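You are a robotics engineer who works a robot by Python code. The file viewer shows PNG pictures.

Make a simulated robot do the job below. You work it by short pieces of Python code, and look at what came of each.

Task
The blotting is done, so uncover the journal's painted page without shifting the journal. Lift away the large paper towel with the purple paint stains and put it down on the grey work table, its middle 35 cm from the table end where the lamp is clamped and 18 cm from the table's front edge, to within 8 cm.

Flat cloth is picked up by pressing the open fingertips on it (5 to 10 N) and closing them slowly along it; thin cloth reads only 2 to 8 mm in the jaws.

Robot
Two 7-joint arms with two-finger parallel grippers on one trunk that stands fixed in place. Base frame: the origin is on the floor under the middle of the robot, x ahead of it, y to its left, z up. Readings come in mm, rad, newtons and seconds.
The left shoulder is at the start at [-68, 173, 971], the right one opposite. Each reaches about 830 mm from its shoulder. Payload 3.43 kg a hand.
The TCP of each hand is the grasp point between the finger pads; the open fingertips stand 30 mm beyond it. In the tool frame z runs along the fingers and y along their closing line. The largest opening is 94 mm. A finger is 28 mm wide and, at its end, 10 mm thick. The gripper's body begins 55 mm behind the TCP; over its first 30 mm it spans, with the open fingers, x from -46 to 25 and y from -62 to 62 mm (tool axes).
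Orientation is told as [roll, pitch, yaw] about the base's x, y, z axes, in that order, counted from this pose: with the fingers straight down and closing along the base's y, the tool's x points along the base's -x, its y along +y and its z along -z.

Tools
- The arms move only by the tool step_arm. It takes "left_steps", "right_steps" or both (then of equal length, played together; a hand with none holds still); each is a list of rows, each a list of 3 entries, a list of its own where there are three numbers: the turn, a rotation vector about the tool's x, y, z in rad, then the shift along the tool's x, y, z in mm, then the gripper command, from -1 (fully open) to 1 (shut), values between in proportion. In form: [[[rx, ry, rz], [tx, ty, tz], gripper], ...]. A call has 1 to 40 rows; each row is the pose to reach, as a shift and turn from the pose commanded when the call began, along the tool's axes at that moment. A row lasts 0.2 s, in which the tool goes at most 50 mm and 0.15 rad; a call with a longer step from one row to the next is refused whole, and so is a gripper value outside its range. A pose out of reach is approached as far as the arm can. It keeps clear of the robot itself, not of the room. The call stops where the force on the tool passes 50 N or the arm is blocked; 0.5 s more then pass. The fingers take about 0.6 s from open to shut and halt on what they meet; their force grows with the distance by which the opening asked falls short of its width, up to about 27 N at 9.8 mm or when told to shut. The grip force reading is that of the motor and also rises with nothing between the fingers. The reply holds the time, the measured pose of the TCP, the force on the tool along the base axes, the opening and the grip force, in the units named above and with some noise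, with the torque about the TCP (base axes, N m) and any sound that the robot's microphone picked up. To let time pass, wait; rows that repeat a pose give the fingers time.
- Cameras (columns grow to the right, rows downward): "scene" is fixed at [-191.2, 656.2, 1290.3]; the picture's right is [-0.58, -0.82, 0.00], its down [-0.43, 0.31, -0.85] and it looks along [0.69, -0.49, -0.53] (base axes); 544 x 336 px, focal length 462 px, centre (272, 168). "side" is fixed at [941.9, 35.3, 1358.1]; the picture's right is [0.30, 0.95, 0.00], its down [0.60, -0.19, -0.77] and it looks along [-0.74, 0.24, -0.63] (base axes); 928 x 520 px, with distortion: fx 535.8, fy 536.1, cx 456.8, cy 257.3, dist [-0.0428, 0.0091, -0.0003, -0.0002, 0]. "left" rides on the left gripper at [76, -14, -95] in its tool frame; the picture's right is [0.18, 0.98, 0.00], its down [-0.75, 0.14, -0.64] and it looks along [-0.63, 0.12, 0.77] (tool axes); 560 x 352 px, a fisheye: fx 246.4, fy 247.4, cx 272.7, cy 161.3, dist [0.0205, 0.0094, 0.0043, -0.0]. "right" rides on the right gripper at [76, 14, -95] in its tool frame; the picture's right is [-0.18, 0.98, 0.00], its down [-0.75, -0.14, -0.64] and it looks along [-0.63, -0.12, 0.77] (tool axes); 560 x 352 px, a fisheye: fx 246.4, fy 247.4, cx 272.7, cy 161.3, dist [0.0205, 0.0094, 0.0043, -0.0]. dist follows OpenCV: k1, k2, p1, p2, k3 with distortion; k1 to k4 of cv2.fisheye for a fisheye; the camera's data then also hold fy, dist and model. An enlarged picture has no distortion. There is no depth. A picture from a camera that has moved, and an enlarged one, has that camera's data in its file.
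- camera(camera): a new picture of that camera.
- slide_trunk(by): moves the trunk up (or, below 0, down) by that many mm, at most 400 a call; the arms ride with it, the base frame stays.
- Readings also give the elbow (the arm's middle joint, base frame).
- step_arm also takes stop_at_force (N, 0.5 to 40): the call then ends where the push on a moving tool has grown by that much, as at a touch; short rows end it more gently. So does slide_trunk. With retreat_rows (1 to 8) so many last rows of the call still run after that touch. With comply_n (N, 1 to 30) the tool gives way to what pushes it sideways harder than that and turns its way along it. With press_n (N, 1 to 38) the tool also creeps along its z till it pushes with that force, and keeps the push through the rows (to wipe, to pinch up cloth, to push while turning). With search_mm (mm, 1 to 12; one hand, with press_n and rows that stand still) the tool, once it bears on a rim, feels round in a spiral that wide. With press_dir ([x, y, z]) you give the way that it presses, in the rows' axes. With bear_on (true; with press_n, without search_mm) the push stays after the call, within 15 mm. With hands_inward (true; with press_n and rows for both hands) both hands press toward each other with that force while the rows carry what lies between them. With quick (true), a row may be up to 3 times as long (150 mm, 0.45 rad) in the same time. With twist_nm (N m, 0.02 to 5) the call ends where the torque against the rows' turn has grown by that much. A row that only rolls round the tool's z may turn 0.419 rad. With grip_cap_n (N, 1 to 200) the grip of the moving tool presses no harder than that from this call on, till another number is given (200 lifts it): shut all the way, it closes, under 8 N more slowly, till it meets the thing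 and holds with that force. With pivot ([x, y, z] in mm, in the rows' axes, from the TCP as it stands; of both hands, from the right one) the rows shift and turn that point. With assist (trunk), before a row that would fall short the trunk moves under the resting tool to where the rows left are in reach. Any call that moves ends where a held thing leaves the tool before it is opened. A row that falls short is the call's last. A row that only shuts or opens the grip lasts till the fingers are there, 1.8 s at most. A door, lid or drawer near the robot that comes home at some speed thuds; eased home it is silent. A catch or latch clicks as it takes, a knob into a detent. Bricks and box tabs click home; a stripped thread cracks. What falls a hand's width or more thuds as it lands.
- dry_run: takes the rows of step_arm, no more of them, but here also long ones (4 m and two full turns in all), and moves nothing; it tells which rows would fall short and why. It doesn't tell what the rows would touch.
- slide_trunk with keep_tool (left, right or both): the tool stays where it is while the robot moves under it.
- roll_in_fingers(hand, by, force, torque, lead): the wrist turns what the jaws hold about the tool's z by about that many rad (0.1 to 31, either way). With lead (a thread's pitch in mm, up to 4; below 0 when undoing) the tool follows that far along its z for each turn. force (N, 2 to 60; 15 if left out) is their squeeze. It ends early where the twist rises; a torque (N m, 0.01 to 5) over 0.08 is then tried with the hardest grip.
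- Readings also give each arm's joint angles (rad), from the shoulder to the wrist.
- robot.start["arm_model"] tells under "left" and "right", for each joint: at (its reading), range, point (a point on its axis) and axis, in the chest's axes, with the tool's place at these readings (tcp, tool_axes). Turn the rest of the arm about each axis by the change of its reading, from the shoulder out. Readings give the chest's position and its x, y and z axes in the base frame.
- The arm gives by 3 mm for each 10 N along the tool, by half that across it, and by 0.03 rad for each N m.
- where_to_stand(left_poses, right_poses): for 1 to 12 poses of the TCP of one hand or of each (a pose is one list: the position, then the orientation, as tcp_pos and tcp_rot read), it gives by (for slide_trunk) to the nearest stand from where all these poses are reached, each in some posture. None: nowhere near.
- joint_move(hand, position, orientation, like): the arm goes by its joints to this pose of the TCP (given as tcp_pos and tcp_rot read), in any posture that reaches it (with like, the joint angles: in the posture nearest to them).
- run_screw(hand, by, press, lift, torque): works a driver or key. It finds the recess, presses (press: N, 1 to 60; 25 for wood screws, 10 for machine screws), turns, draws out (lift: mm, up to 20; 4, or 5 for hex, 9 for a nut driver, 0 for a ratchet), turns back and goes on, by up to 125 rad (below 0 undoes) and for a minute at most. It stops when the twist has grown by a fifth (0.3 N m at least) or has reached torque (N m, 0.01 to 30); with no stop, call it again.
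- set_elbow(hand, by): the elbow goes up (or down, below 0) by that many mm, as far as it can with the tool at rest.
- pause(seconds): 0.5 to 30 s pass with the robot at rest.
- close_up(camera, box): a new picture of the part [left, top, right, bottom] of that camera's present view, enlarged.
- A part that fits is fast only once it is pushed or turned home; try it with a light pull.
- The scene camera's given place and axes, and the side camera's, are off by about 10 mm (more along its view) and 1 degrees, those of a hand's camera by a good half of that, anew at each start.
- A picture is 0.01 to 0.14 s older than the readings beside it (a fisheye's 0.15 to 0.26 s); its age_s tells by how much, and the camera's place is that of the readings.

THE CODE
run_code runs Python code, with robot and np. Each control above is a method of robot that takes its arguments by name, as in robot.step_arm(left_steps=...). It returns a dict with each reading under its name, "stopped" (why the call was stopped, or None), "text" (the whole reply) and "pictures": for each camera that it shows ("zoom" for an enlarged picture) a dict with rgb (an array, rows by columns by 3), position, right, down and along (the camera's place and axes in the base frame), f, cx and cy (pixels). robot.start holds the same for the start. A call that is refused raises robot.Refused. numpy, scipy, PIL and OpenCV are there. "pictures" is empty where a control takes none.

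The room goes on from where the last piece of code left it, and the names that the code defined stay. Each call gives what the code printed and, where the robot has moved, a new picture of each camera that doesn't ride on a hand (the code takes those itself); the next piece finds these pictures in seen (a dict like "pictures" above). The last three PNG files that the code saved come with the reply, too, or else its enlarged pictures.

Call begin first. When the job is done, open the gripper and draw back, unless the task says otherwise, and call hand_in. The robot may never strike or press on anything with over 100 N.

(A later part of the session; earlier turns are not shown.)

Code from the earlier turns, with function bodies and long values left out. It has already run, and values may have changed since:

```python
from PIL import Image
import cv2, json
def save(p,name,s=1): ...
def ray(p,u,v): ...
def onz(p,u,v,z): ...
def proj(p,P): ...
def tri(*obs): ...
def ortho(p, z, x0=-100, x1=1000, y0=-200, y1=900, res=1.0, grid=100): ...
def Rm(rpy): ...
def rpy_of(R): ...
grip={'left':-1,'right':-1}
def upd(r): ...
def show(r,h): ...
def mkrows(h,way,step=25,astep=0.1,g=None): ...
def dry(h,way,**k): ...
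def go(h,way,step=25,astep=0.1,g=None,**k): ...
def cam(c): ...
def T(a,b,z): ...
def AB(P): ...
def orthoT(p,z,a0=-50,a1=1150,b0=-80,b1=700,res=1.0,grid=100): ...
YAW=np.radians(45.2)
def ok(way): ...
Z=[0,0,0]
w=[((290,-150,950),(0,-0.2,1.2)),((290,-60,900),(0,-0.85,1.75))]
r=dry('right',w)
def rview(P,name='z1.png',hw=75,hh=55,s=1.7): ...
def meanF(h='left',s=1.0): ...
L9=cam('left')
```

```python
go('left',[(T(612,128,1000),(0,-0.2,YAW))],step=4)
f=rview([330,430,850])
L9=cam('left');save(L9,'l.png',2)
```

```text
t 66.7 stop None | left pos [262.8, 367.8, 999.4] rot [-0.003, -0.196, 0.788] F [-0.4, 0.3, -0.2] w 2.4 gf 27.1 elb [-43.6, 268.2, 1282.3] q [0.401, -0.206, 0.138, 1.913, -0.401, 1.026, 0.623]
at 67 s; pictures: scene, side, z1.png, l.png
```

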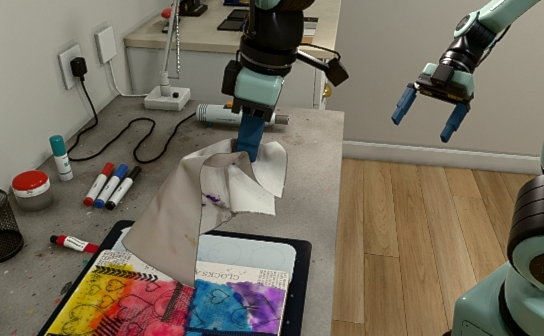

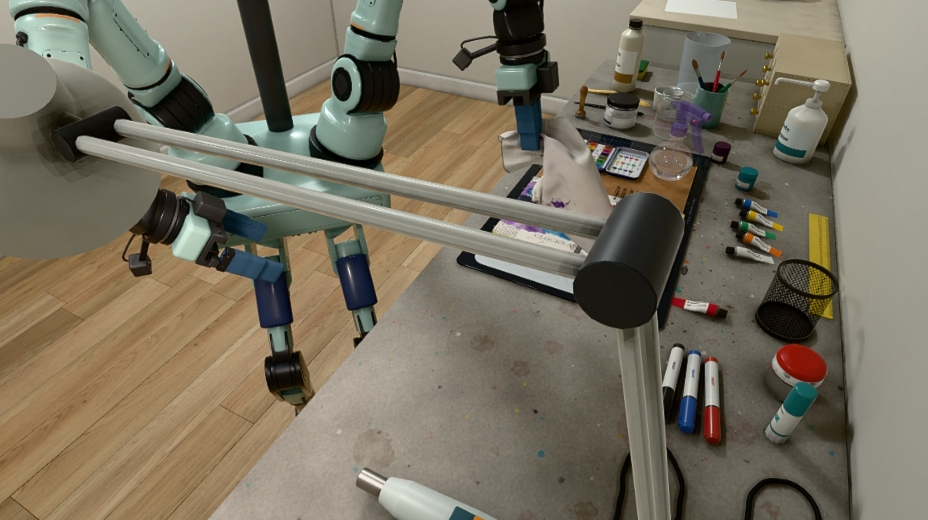

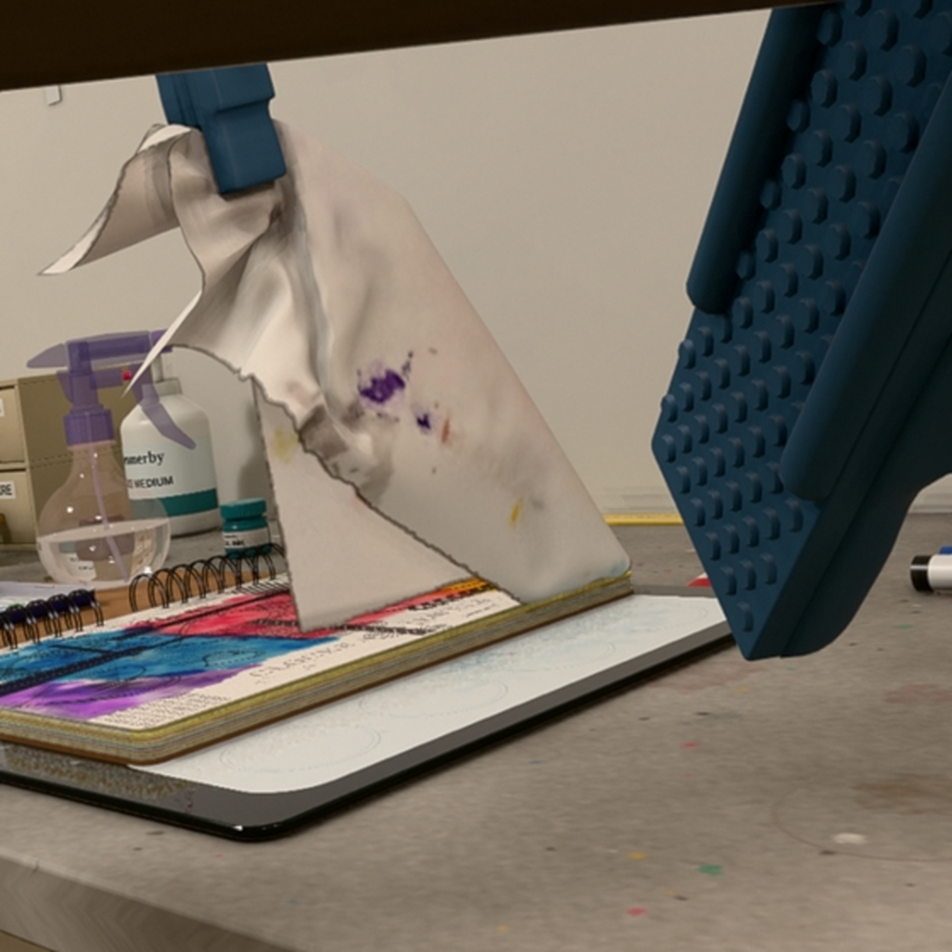

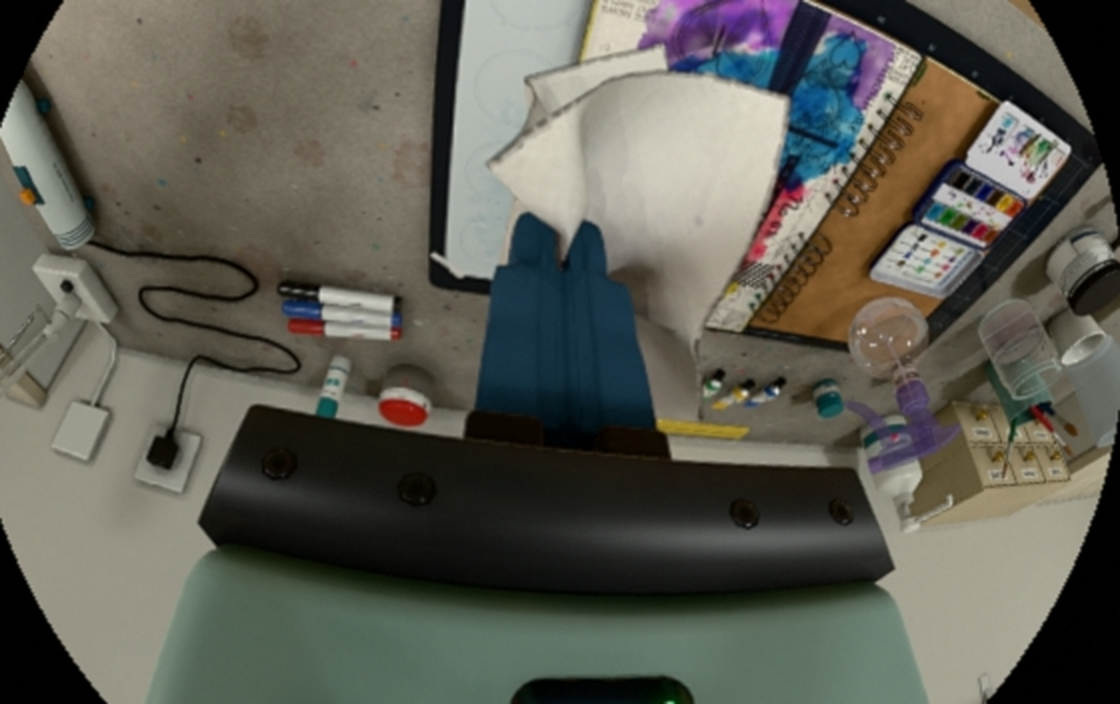

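```python
go('left',[(T(600,140,1050),(0,-0.35,YAW))],step=4)
f=rview([350,440,860])
```

```text
t 70.5 stop None | left pos [284.7, 371.1, 1050.6] rot [0.0, -0.349, 0.788] F [0.2, -0.3, 0.2] w 2.4 gf 26.7 elb [-58.2, 262.8, 1282.6] q [0.389, -0.246, 0.209, 1.838, -0.496, 1.044, 0.703]
at 71 s; pictures: scene, side, z1.png
```

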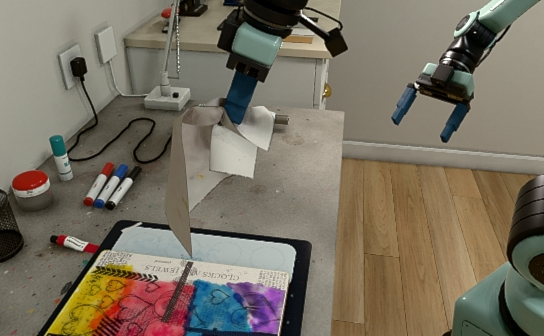

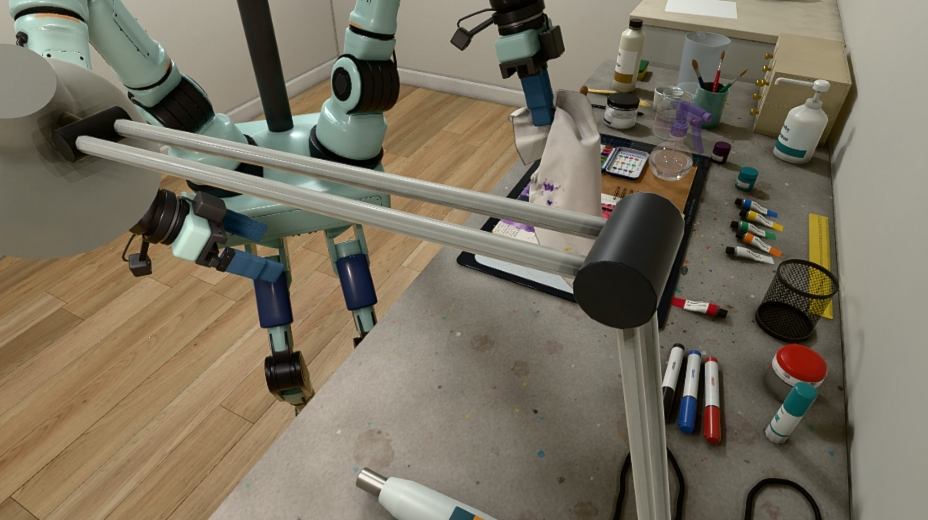

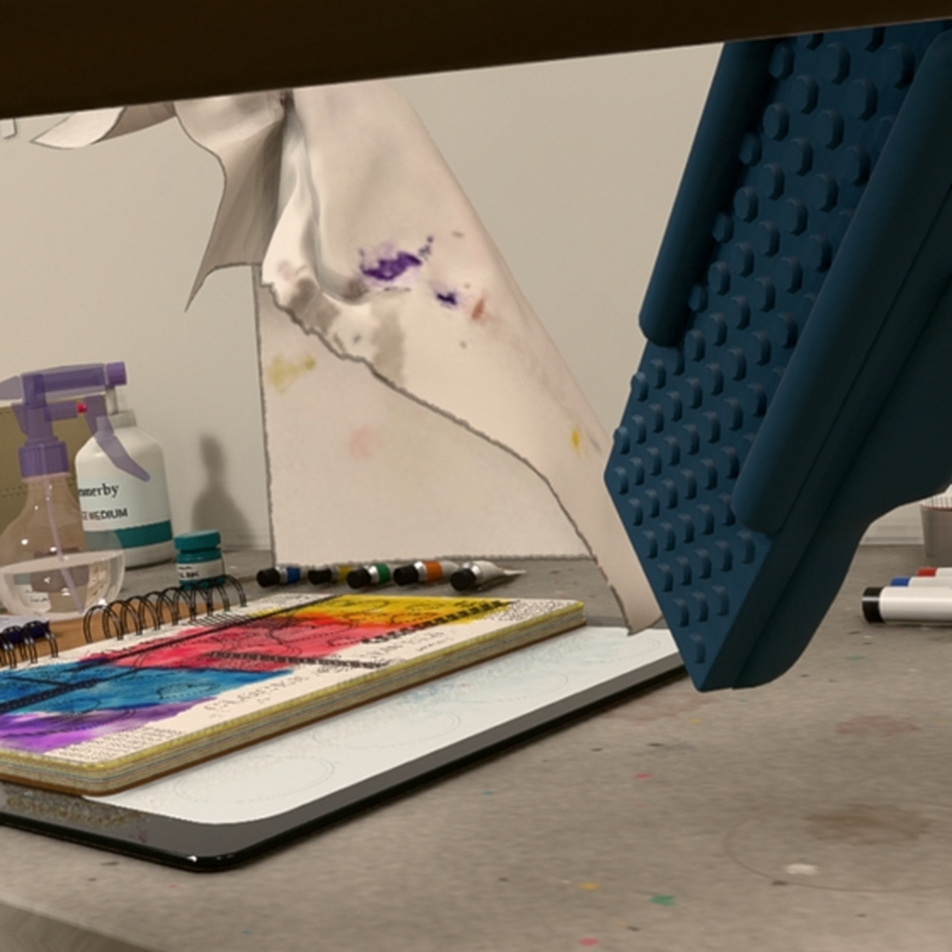

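```python
go('left',[(T(590,160,1100),(0,-0.6,YAW))],step=6,astep=0.04)
w=[((330,-170,910),(0,-0.8,1.35))]
r=dry('right',w)
if 'every row' in r['text']: go('right',w,step=15,astep=0.06)
w=[(T(350,230,1100),(0,-0.7,YAW))]
r=dry('left',w)
if 'every row' in r['text']: go('left',w,step=8,astep=0.04)
robot.pause(seconds=1)
f=rview(T(350,250,900),hw=85,hh=85)
L9=cam('left');save(L9,'l.png',2)
```

```text
t 73.5 stop None | left pos [305.0, 375.0, 1101.2] rot [-0.001, -0.599, 0.791] F [0.1, -0.3, 0.4] w 2.4 gf 26.4 elb [-71.6, 249.6, 1287.2] q [0.41, -0.309, 0.305, 1.834, -0.679, 0.951, 0.846]
every row is in reach
t 75.6 stop None | right pos [330.0, -168.4, 910.8] rot [0.006, -0.801, 1.353] F [0.5, 0.1, -0.2] w 93.9 gf 0.0 elb [80.8, -249.1, 1250.2] q [-0.552, 0.257, -0.897, 1.972, 0.85, 1.058, -2.248]
every row is in reach
t 82.5 stop None | left pos [524.1, 256.5, 1097.7] rot [0.007, -0.697, 0.788] F [-0.1, -1.5, 0.1] w 2.4 gf 27.3 elb [153.4, 254.1, 1194.9] q [0.051, 0.506, 0.618, 1.028, -1.325, 1.422, 1.201]
at 84 s; pictures: scene, side, z1.png, l.png
```

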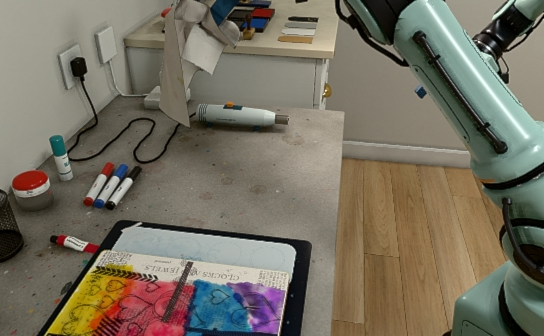

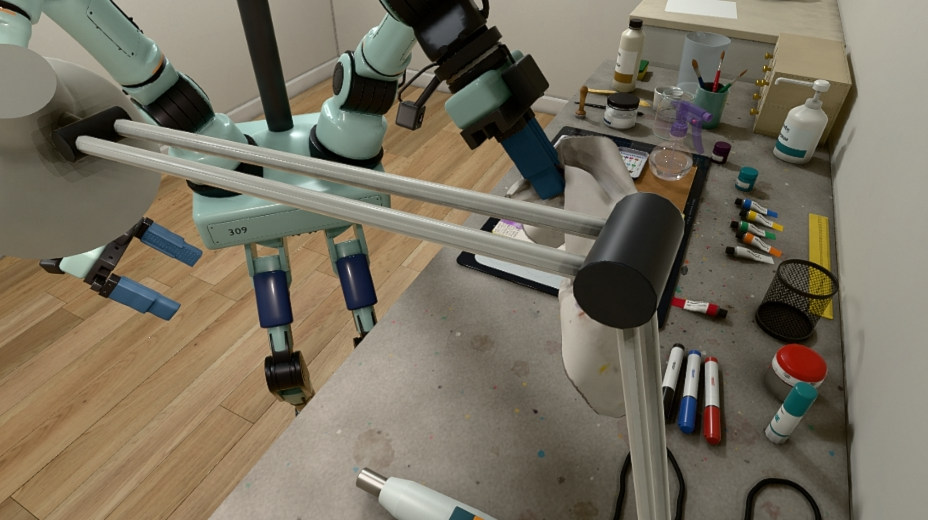

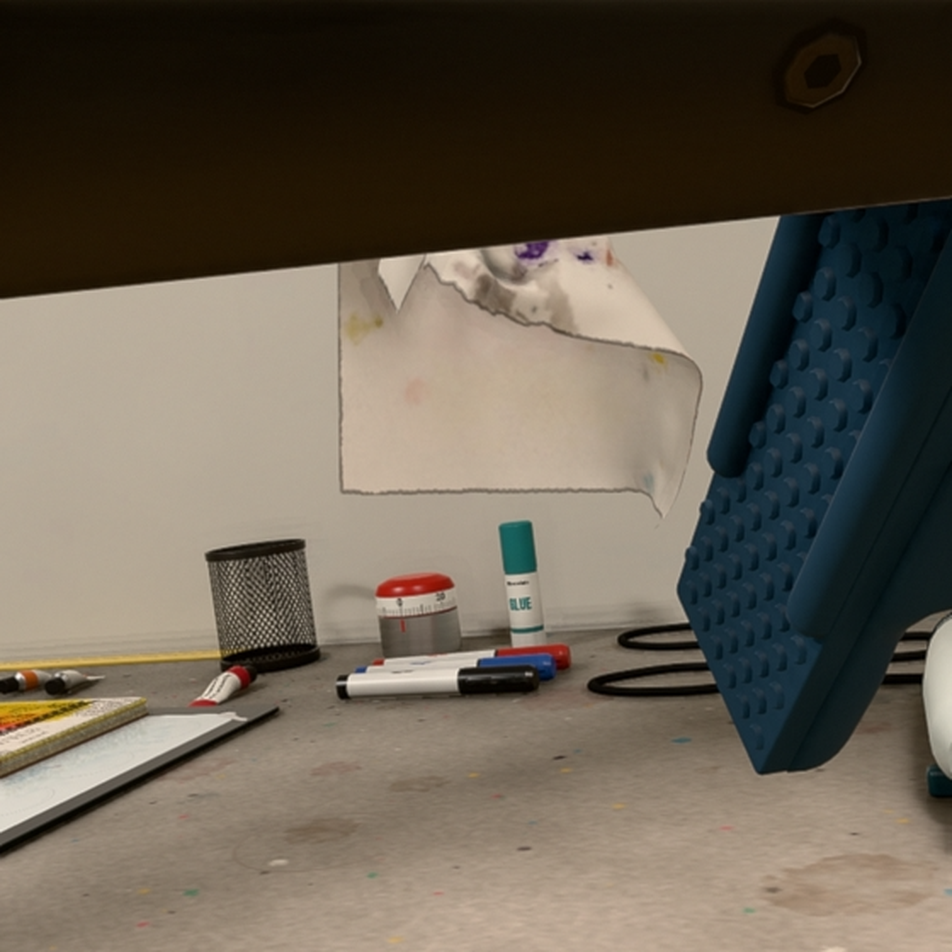

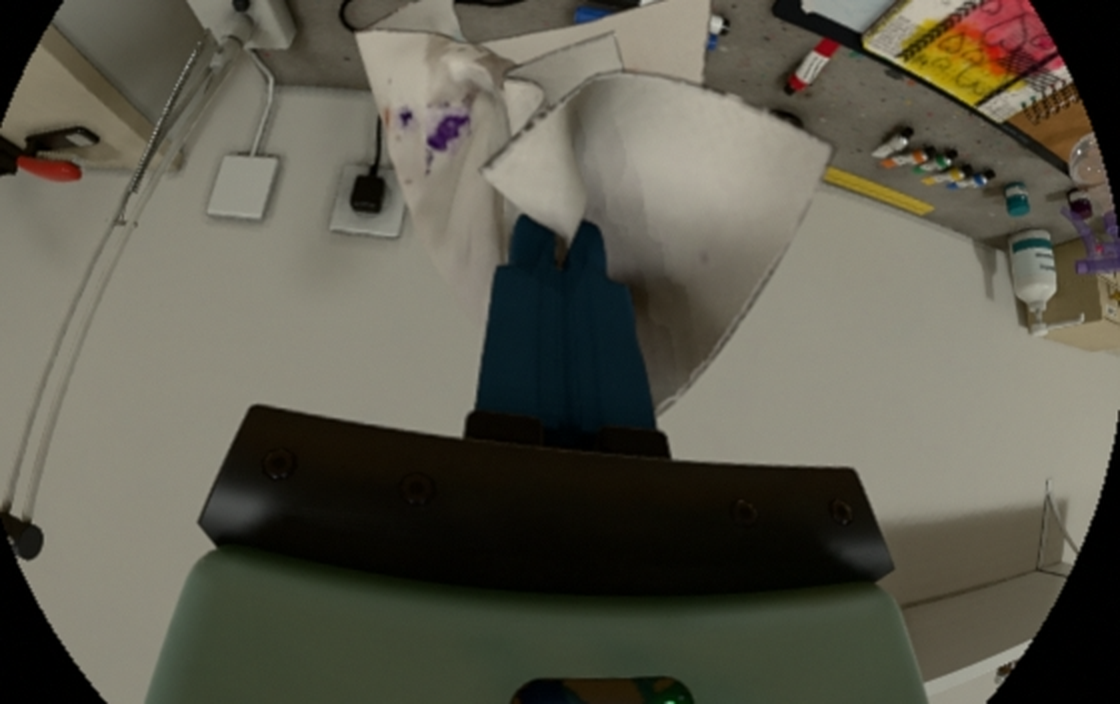

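```python
def fl(f,u,v,s=1.7): return (f,f['rgb'].shape[1]-u/s-0.5,f['rgb'].shape[0]-v/s-0.5)
S9=seen['scene'];D9=seen['side']
P=tri(fl(f,342,490),(S9,189,127));print(P,AB(P[0]))
P=tri(fl(f,657,358),(D9,603,370));print('yellow',P,AB(P[0]))
P=tri(fl(f,661,517),(L9,222,-8));print('corner2',P,AB(P[0]))
P=tri(fl(f,702,375),(L9,178,16));print('bend',P,AB(P[0]))
P=tri(fl(f,585,257),(L9,202.5,59));print('small purple',P,AB(P[0]))
c=robot.close_up(camera='scene',box=[110,0,300,150])['pictures']['zoom'];save(c,'z1.png',1.8)
c2=robot.close_up(camera='side',box=[480,240,720,440])['pictures']['zoom'];save(c2,'z2.png',1.2)
```

```text
(array([506.6, 346.5, 905.1]), [2.3, 2.3]) [425.3 281.6]
yellow (array([664.4, 275. , 945.9]), [4.2, 4.2]) [263. 342.]
corner2 (array([661. , 286.7, 866.6]), [1.5, 1.5]) [273.6 347.9]
bend (array([667.6, 245.7, 937.3]), [1.8, 1.8]) [240.1 323.5]
small purple (array([ 621.6,  265.1, 1002.7]), [1.8, 1.8]) [286.4 304.8]
at 84 s; pictures: z1.png, z2.png
```

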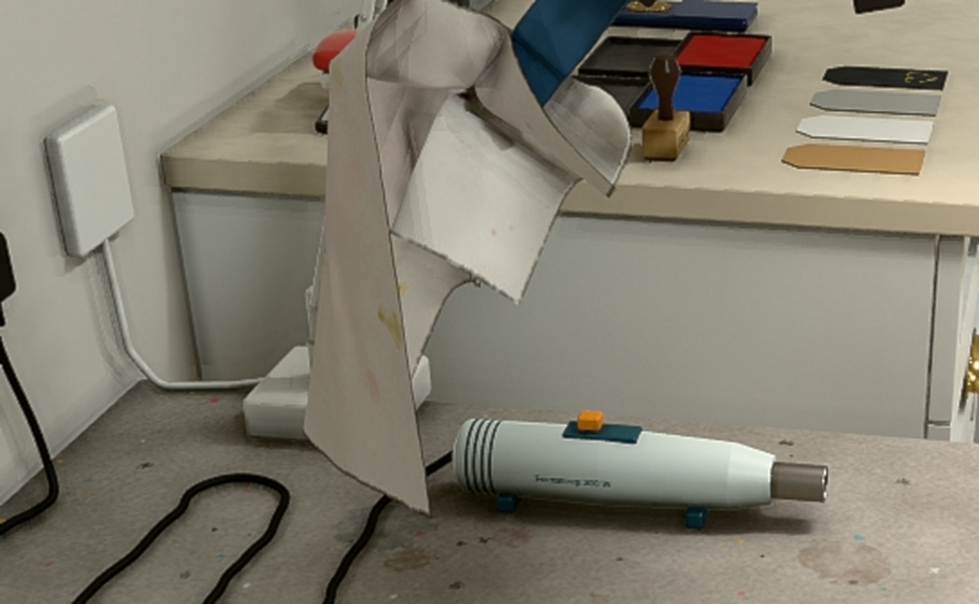

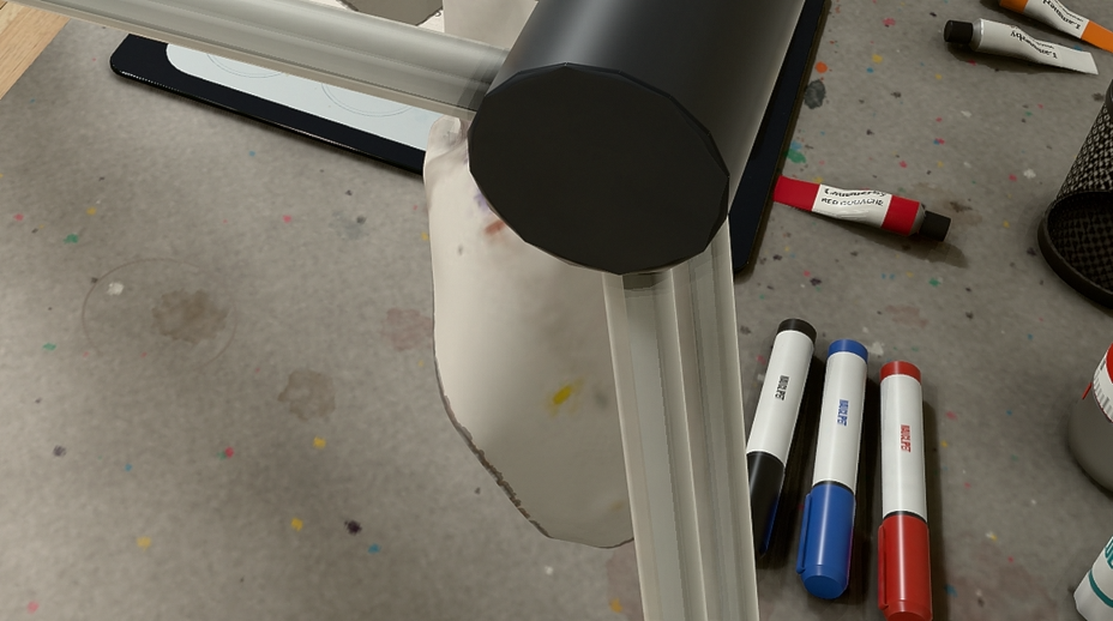

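```python
w=[(T(358,245,1000),(0,-0.7,YAW)),(T(358,175,945),(0,-0.6,YAW))]
r=dry('left',w)
if 'every row' in r['text']: go('left',w,step=6,astep=0.04)
f=rview(T(350,230,830),hw=85,hh=85)
L9=cam('left');save(L9,'l.png',2)
```

```text
every row is in reach
t 90.7 stop None | left pos [479.1, 224.1, 945.1] rot [-0.001, -0.607, 0.784] F [-0.1, 0.4, 0.2] w 2.4 gf 26.7 elb [143.5, 280.4, 1195.2] q [0.192, 0.463, 0.585, 1.587, -1.34, 1.154, 1.62]
at 91 s; pictures: scene, side, z1.png, l.png
```

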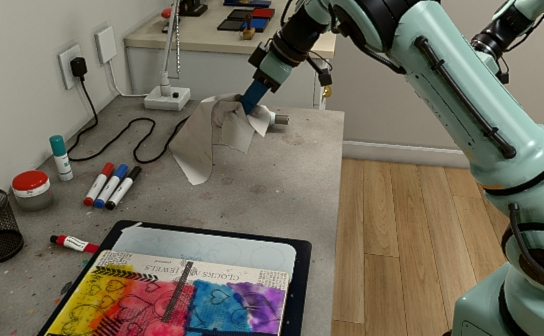

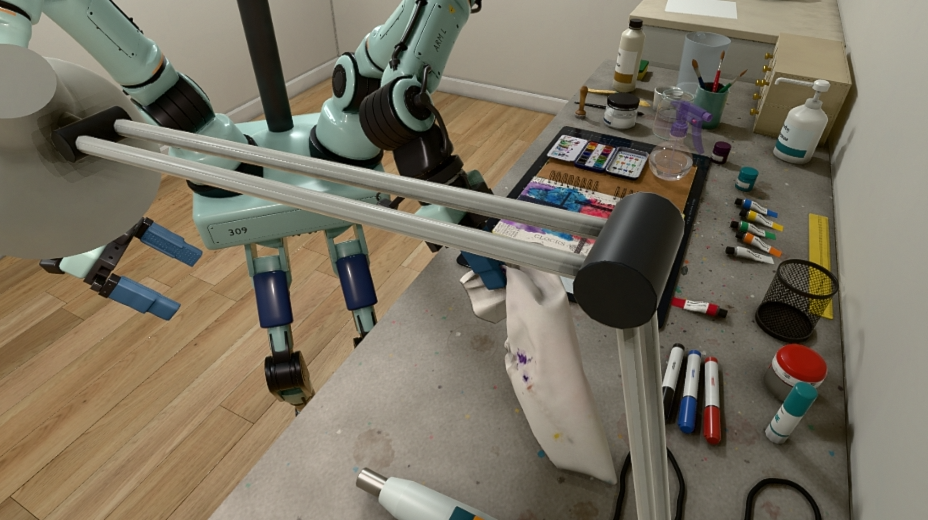

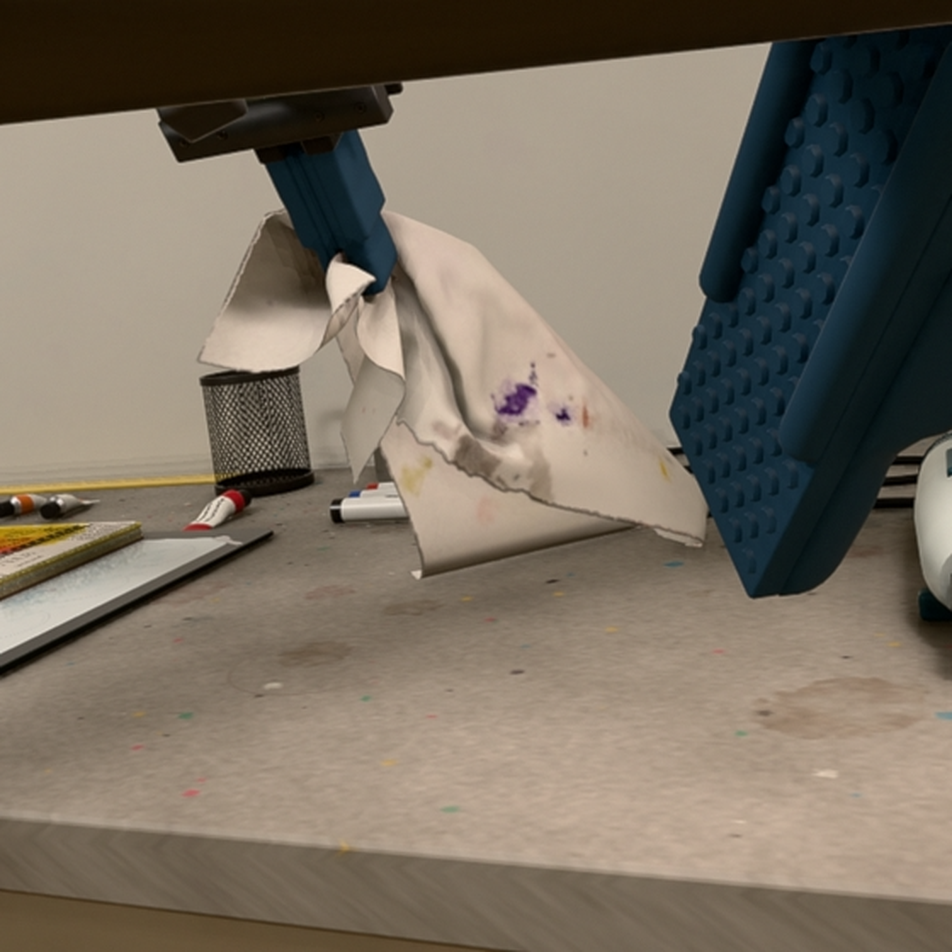

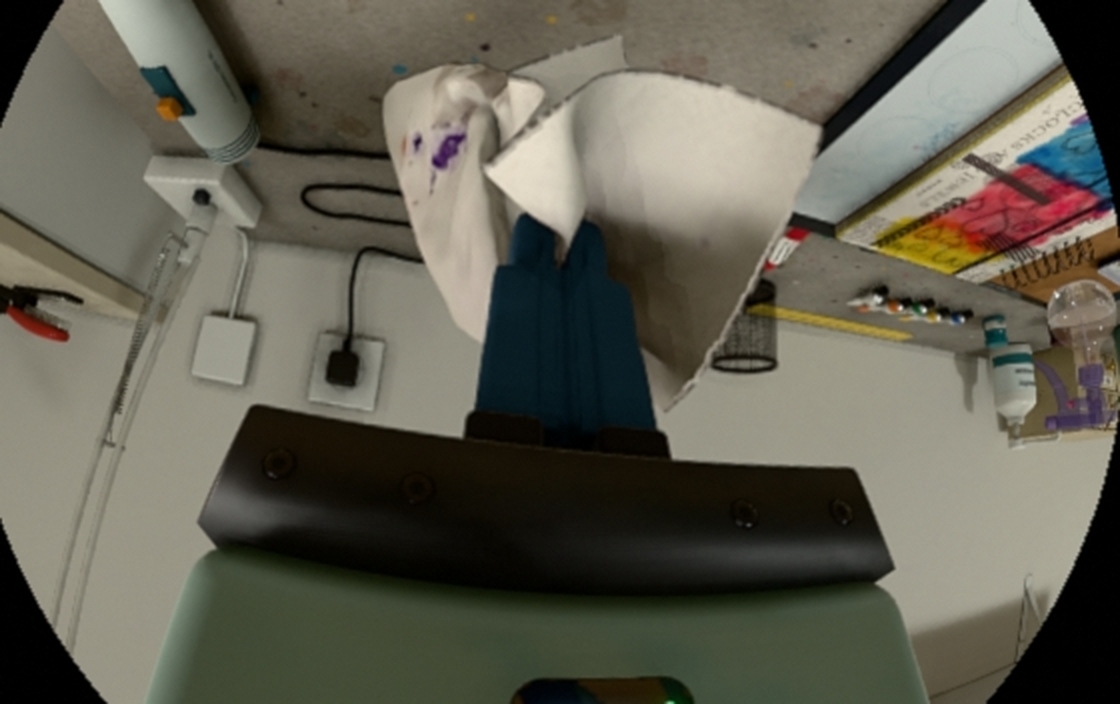

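```python
w=[(T(368,110,895),(0,-0.35,YAW)),(T(372,70,850),(0,-0.1,YAW))]
r=dry('left',w)
if 'every row' in r['text']: go('left',w,step=5,astep=0.03)
f=rview(T(350,180,810),hw=85,hh=85)
L9=cam('left');save(L9,'l.png',2)
```

```text
every row is in reach
t 97.3 stop None | left pos [396.4, 157.6, 851.1] rot [-0.003, -0.102, 0.789] F [-0.6, -0.2, 0.0] w 2.4 gf 27.3 elb [152.5, 303.5, 1175.9] q [0.332, 0.536, 0.698, 1.731, -0.948, 1.077, 1.541]
at 97 s; pictures: scene, side, z1.png, l.png
```

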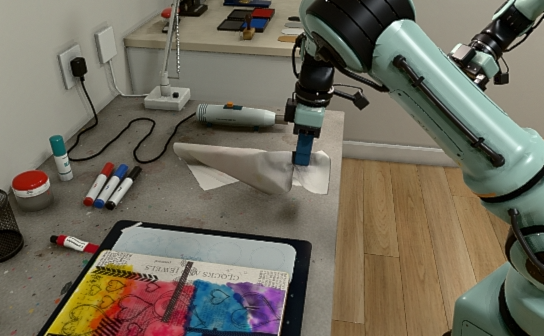

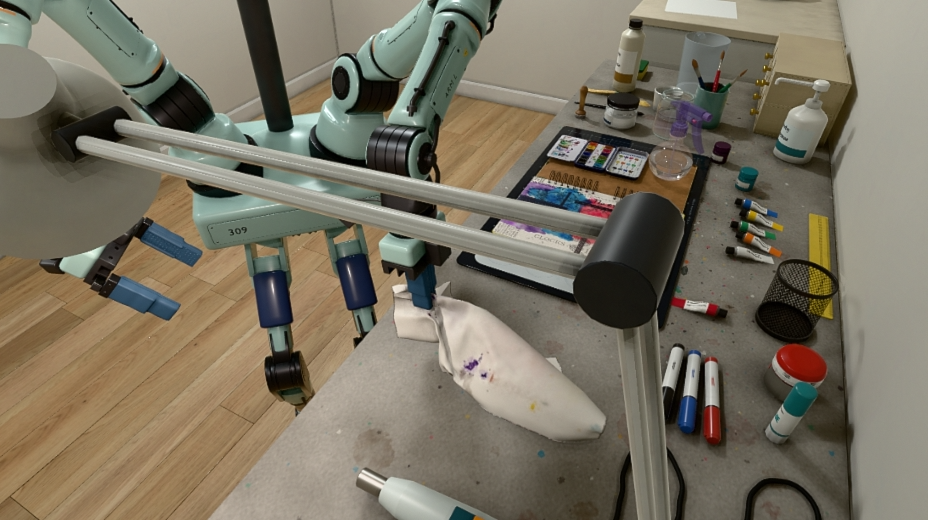

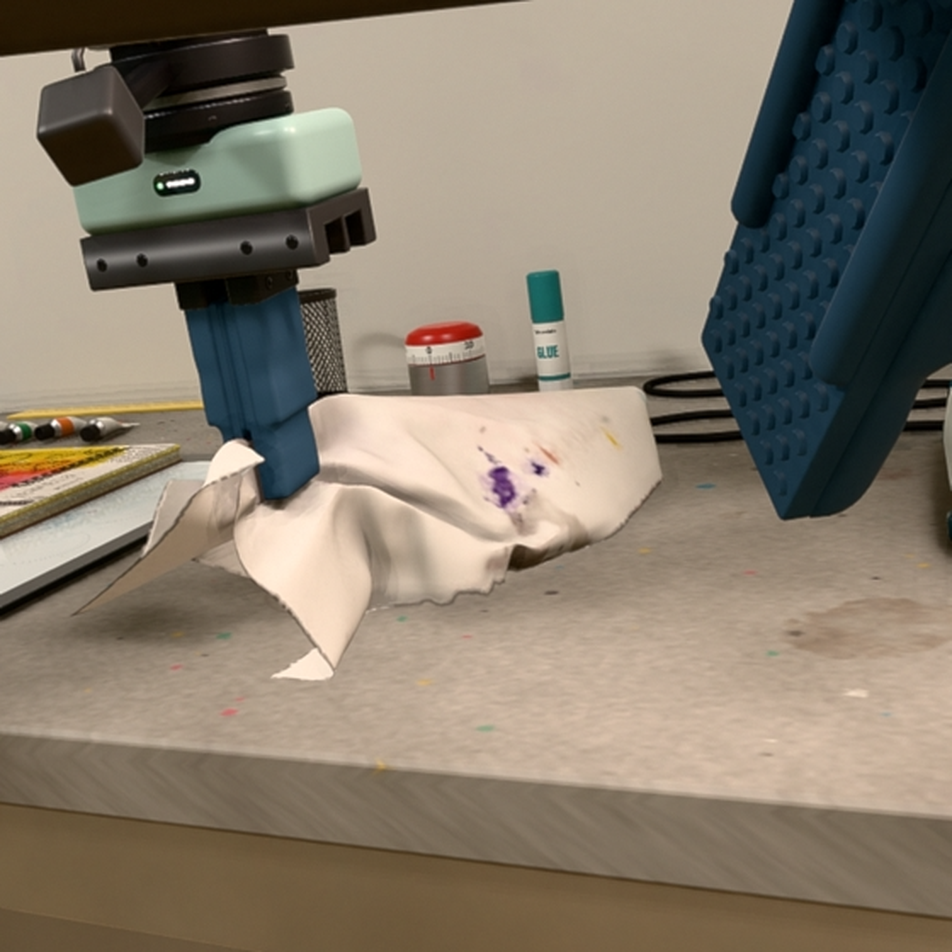

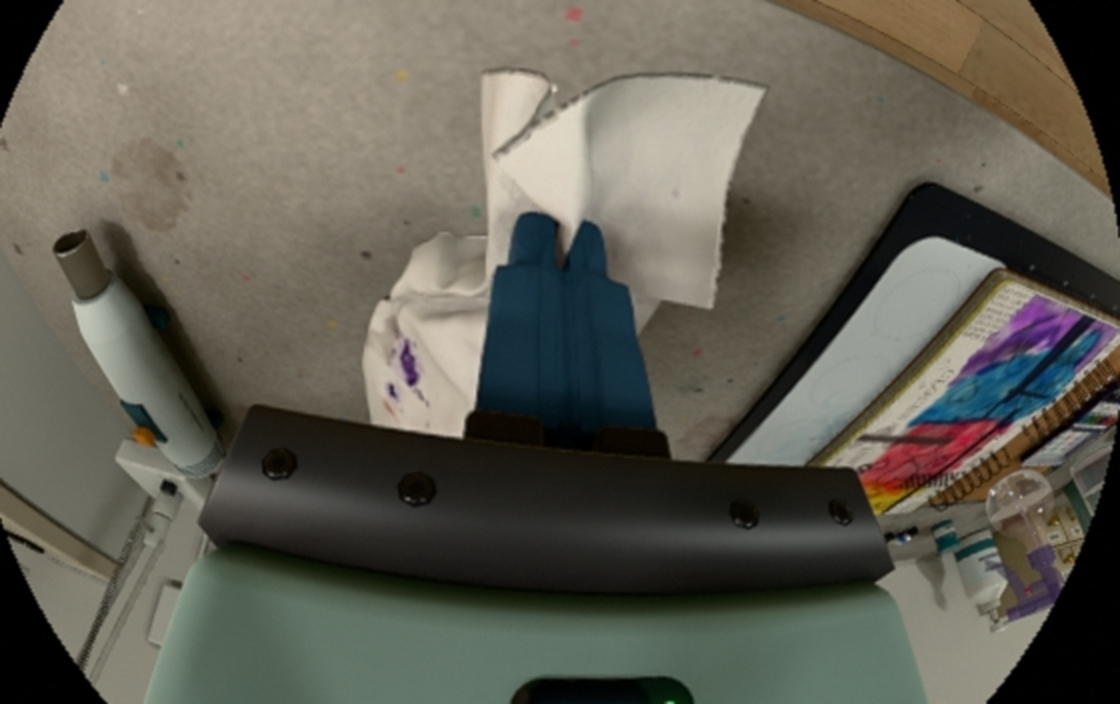

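```python
go('left',[(T(376,70,808),(0,0,YAW))],step=4,astep=0.02)
go('left',[(T(376,70,784),(0,0,YAW))],step=1.5,stop_at_force=2.5)
meanF()
f=rview(T(350,180,800),hw=85,hh=85)
L9=cam('left');save(L9,'l.png',2)
```

```text
t 100.0 stop None | left pos [391.3, 162.2, 808.2] rot [-0.002, 0.004, 0.788] F [0.4, 0.0, -0.2] w 2.4 gf 27.5 elb [166.1, 310.2, 1146.6] q [0.377, 0.625, 0.677, 1.705, -0.906, 1.031, 1.473]
t 103.4 stop stopped in row 14 (left hand): the force on the tool changed by as much as was asked; the commanded pose now lies on the row's line, as far along as the tool got | left pos [392.8, 161.4, 791.3] rot [-0.002, 0.004, 0.788] F [0.4, 0.5, 0.9] w 2.4 gf 27.2 elb [174.5, 310.2, 1135.8] q [0.367, 0.654, 0.651, 1.707, -0.93, 1.002, 1.489]
  meanF [0.11, -0.26, 0.88] w 2.4
at 104 s; pictures: scene, side, z1.png, l.png
```

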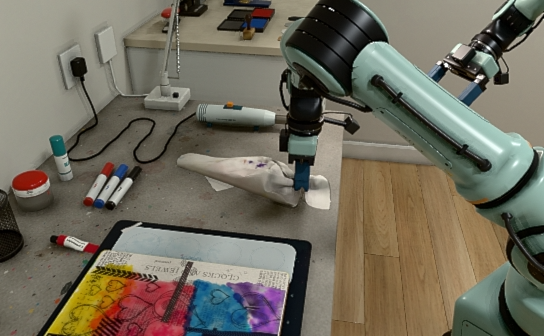

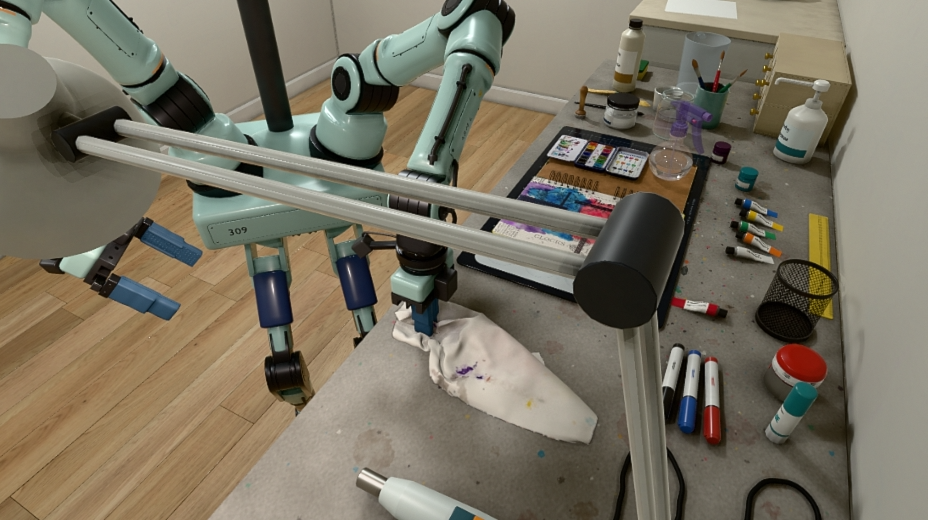

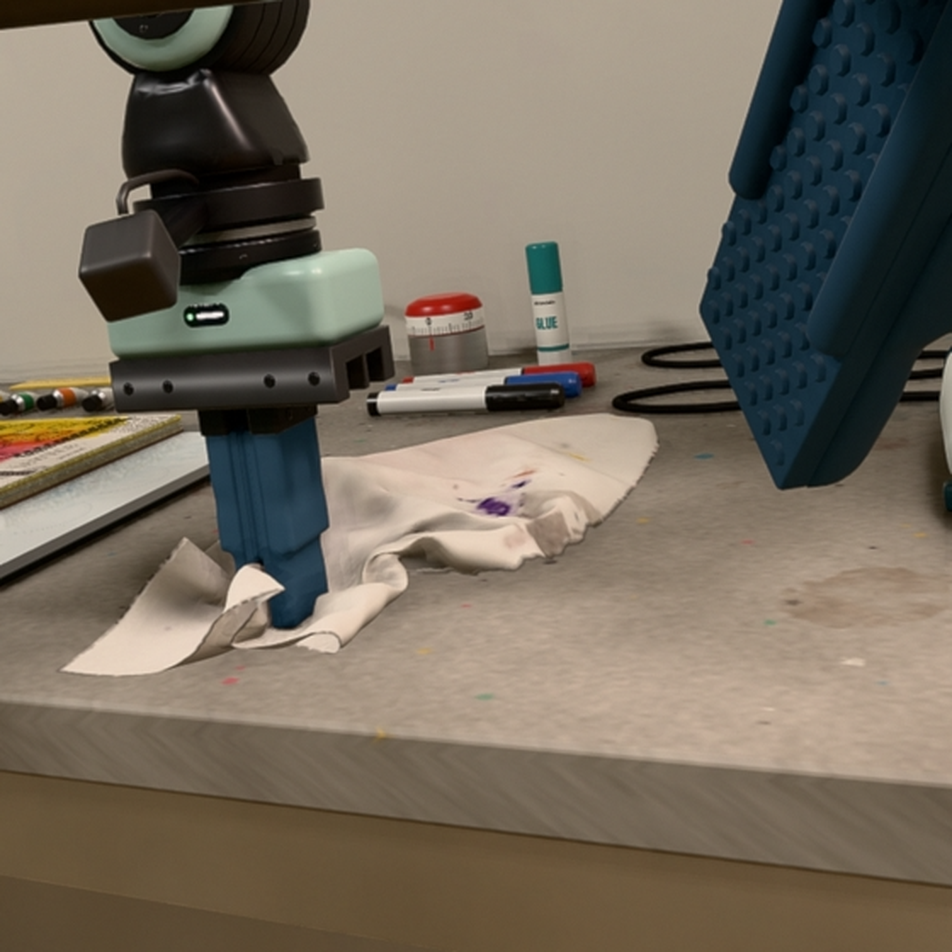

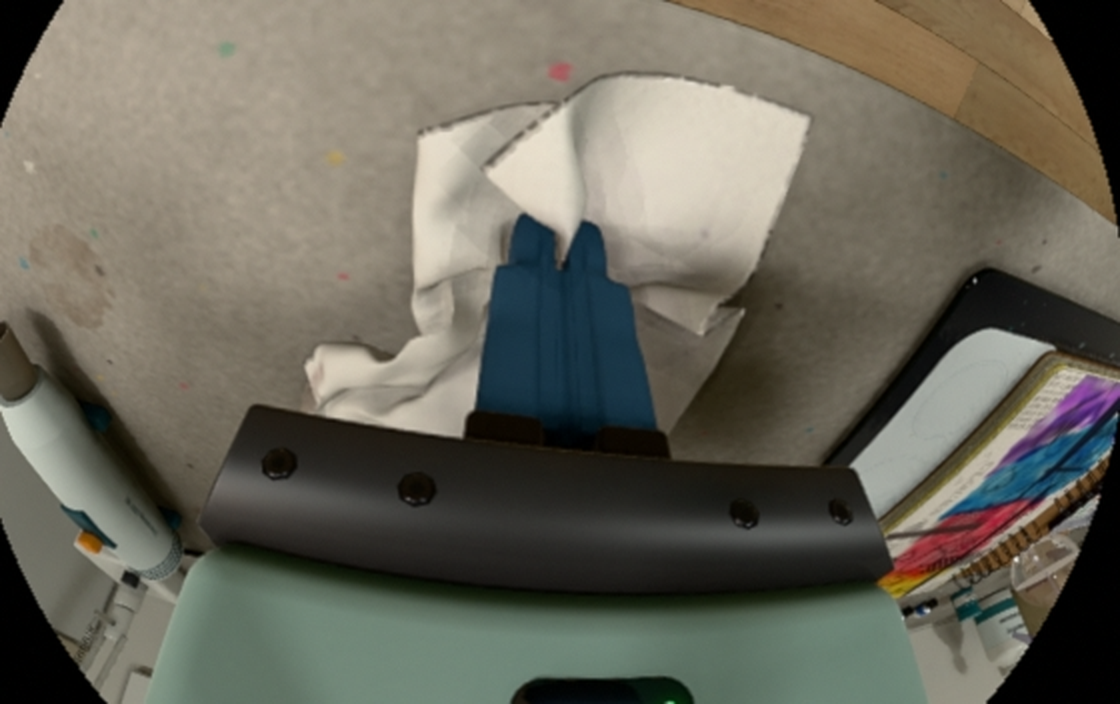

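```python
rows=[[Z,[0,0,-0.5],float(g)] for g in np.linspace(1,-0.6,21)[1:]]
r=upd(robot.step_arm(left_steps=rows));grip['left']=-0.6;show(r,'left')
go('left',[(T(376,70,850),(0,0,YAW))],step=4)
f=rview(T(350,180,800),hw=85,hh=85)
L9=cam('left');save(L9,'l.png',2)
```

```text
t 108.8 stop None | left pos [393.0, 162.1, 791.3] rot [0.002, 0.005, 0.794] F [-0.8, 0.6, 0.9] w 75.3 gf 0.1 elb [171.8, 309.4, 1142.0] q [0.363, 0.653, 0.648, 1.709, -0.929, 1.004, 1.496]
t 112.1 stop None | left pos [393.5, 161.7, 850.4] rot [0.004, -0.004, 0.787] F [0.1, 0.1, -0.4] w 75.4 gf 0.1 elb [156.9, 304.6, 1168.4] q [0.349, 0.548, 0.689, 1.679, -0.833, 1.107, 1.433]
at 112 s; pictures: scene, side, z1.png, l.png
```

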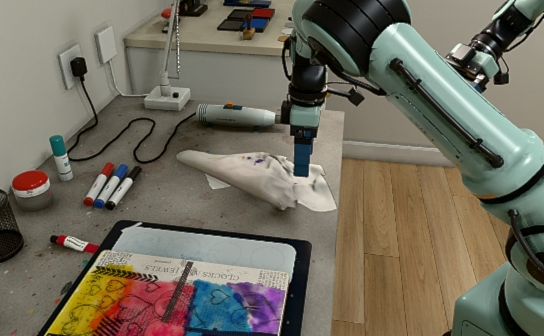

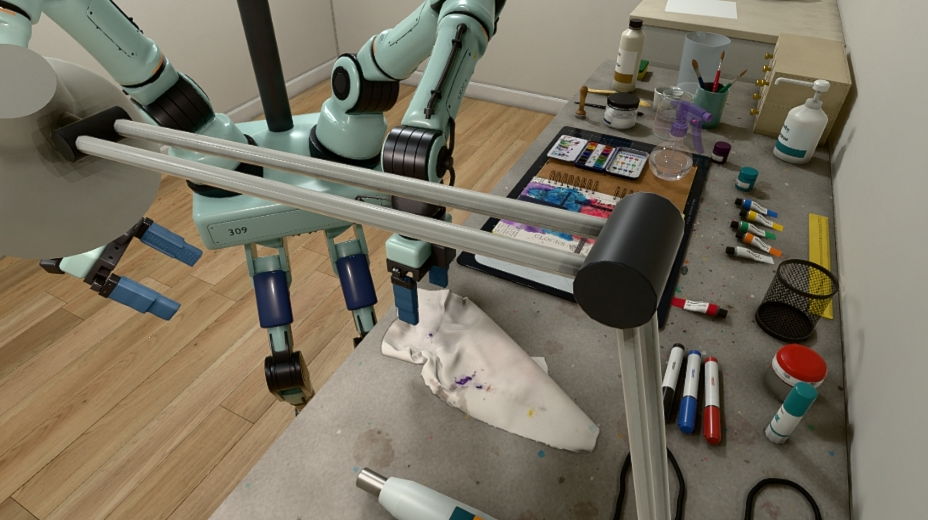

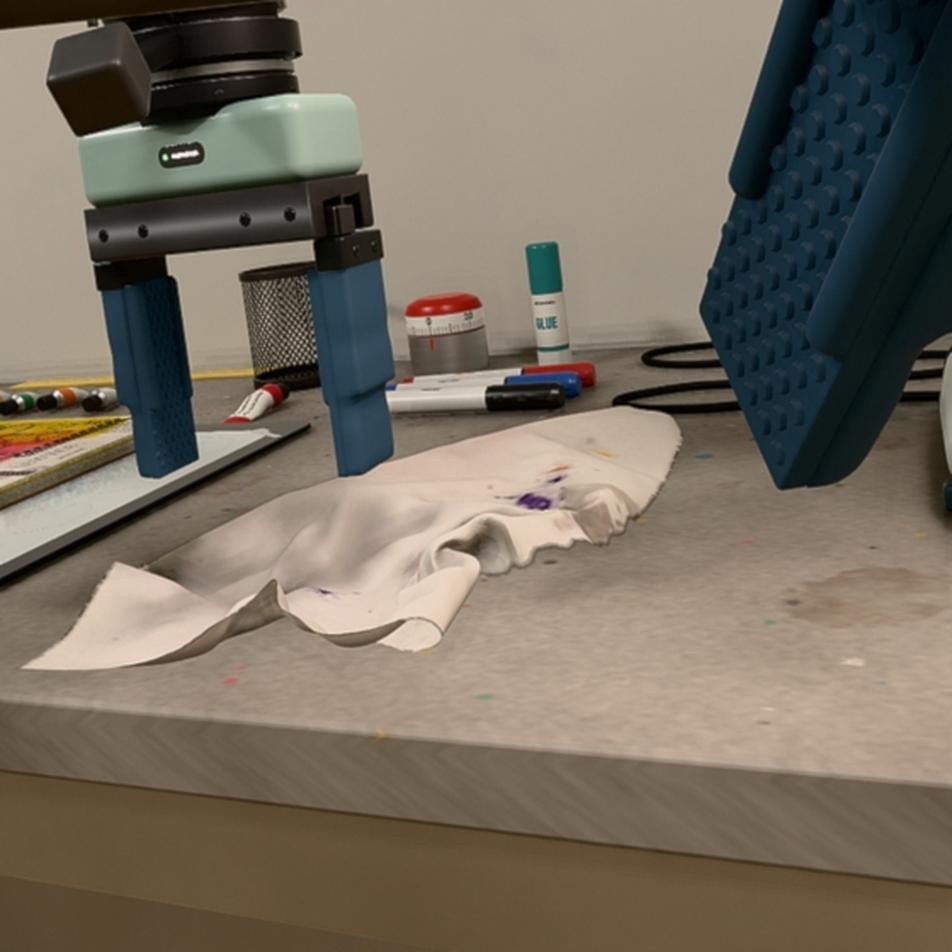

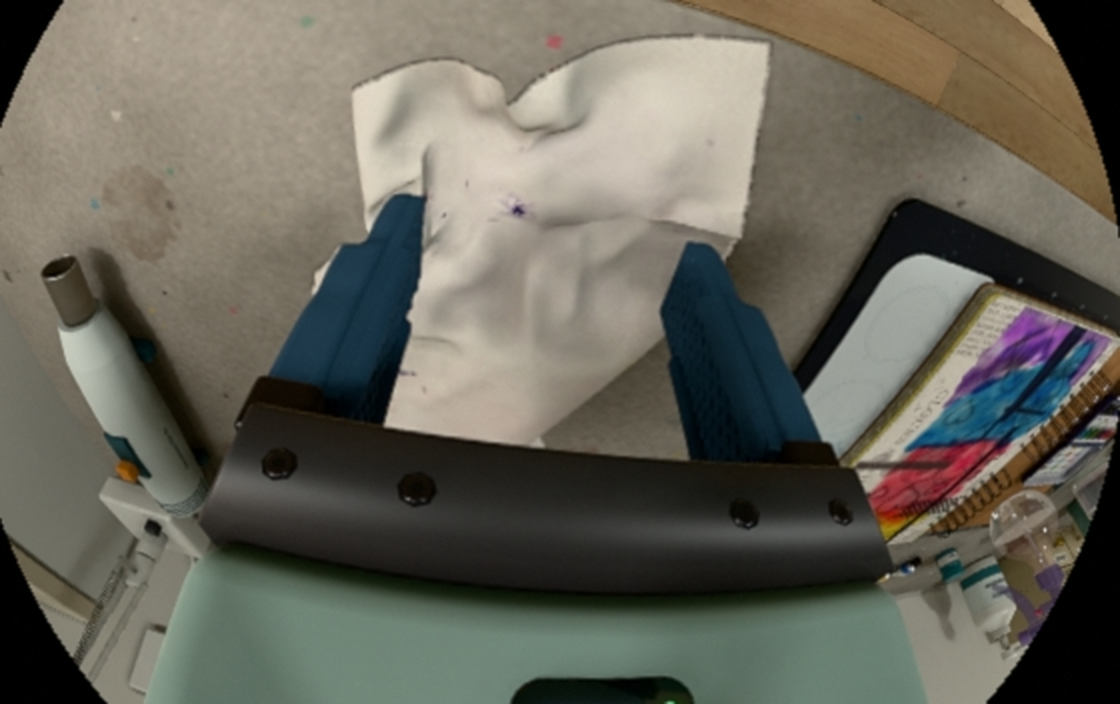

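```python
w=[(T(390,90,960),(0,0,YAW)),(T(450,150,1000),(0,0.15,YAW))]
r=dry('left',w)
if 'every row' in r['text']: go('left',w,step=12,astep=0.04,g=-1)
robot.pause(seconds=1)
L10=cam('left');D10=cam('side');S10=cam('scene')
def mark(im,a1,b1,res):
    cv2.circle(im,(int((a1-350)/res),int((b1-180)/res)),int(80/res),(255,0,0),1);cv2.drawMarker(im,(int((a1-350)/res),int((b1-180)/res)),(255,0,0),cv2.MARKER_CROSS,14,2);return im
Image.fromarray(mark(orthoT(L10,770,a0=-30,a1=750,b0=-50,b1=500,res=0.7),750,500,0.7)).save('ol.png')
Image.fromarray(mark(orthoT(D10,770,a0=-30,a1=750,b0=-50,b1=500,res=0.7),750,500,0.7)).save('od.png')
save(L10,'l.png',2)
```

```text
every row is in reach
t 116.2 stop None | left pos [393.7, 271.2, 1002.1] rot [-0.008, 0.145, 0.784] F [-0.5, -0.8, -0.7] w 93.9 gf 0.1 elb [115.6, 327.2, 1192.1] q [0.543, 0.422, 0.808, 1.23, -0.552, 1.592, 0.965]
at 117 s; pictures: scene, side, ol.png, od.png, l.png
```

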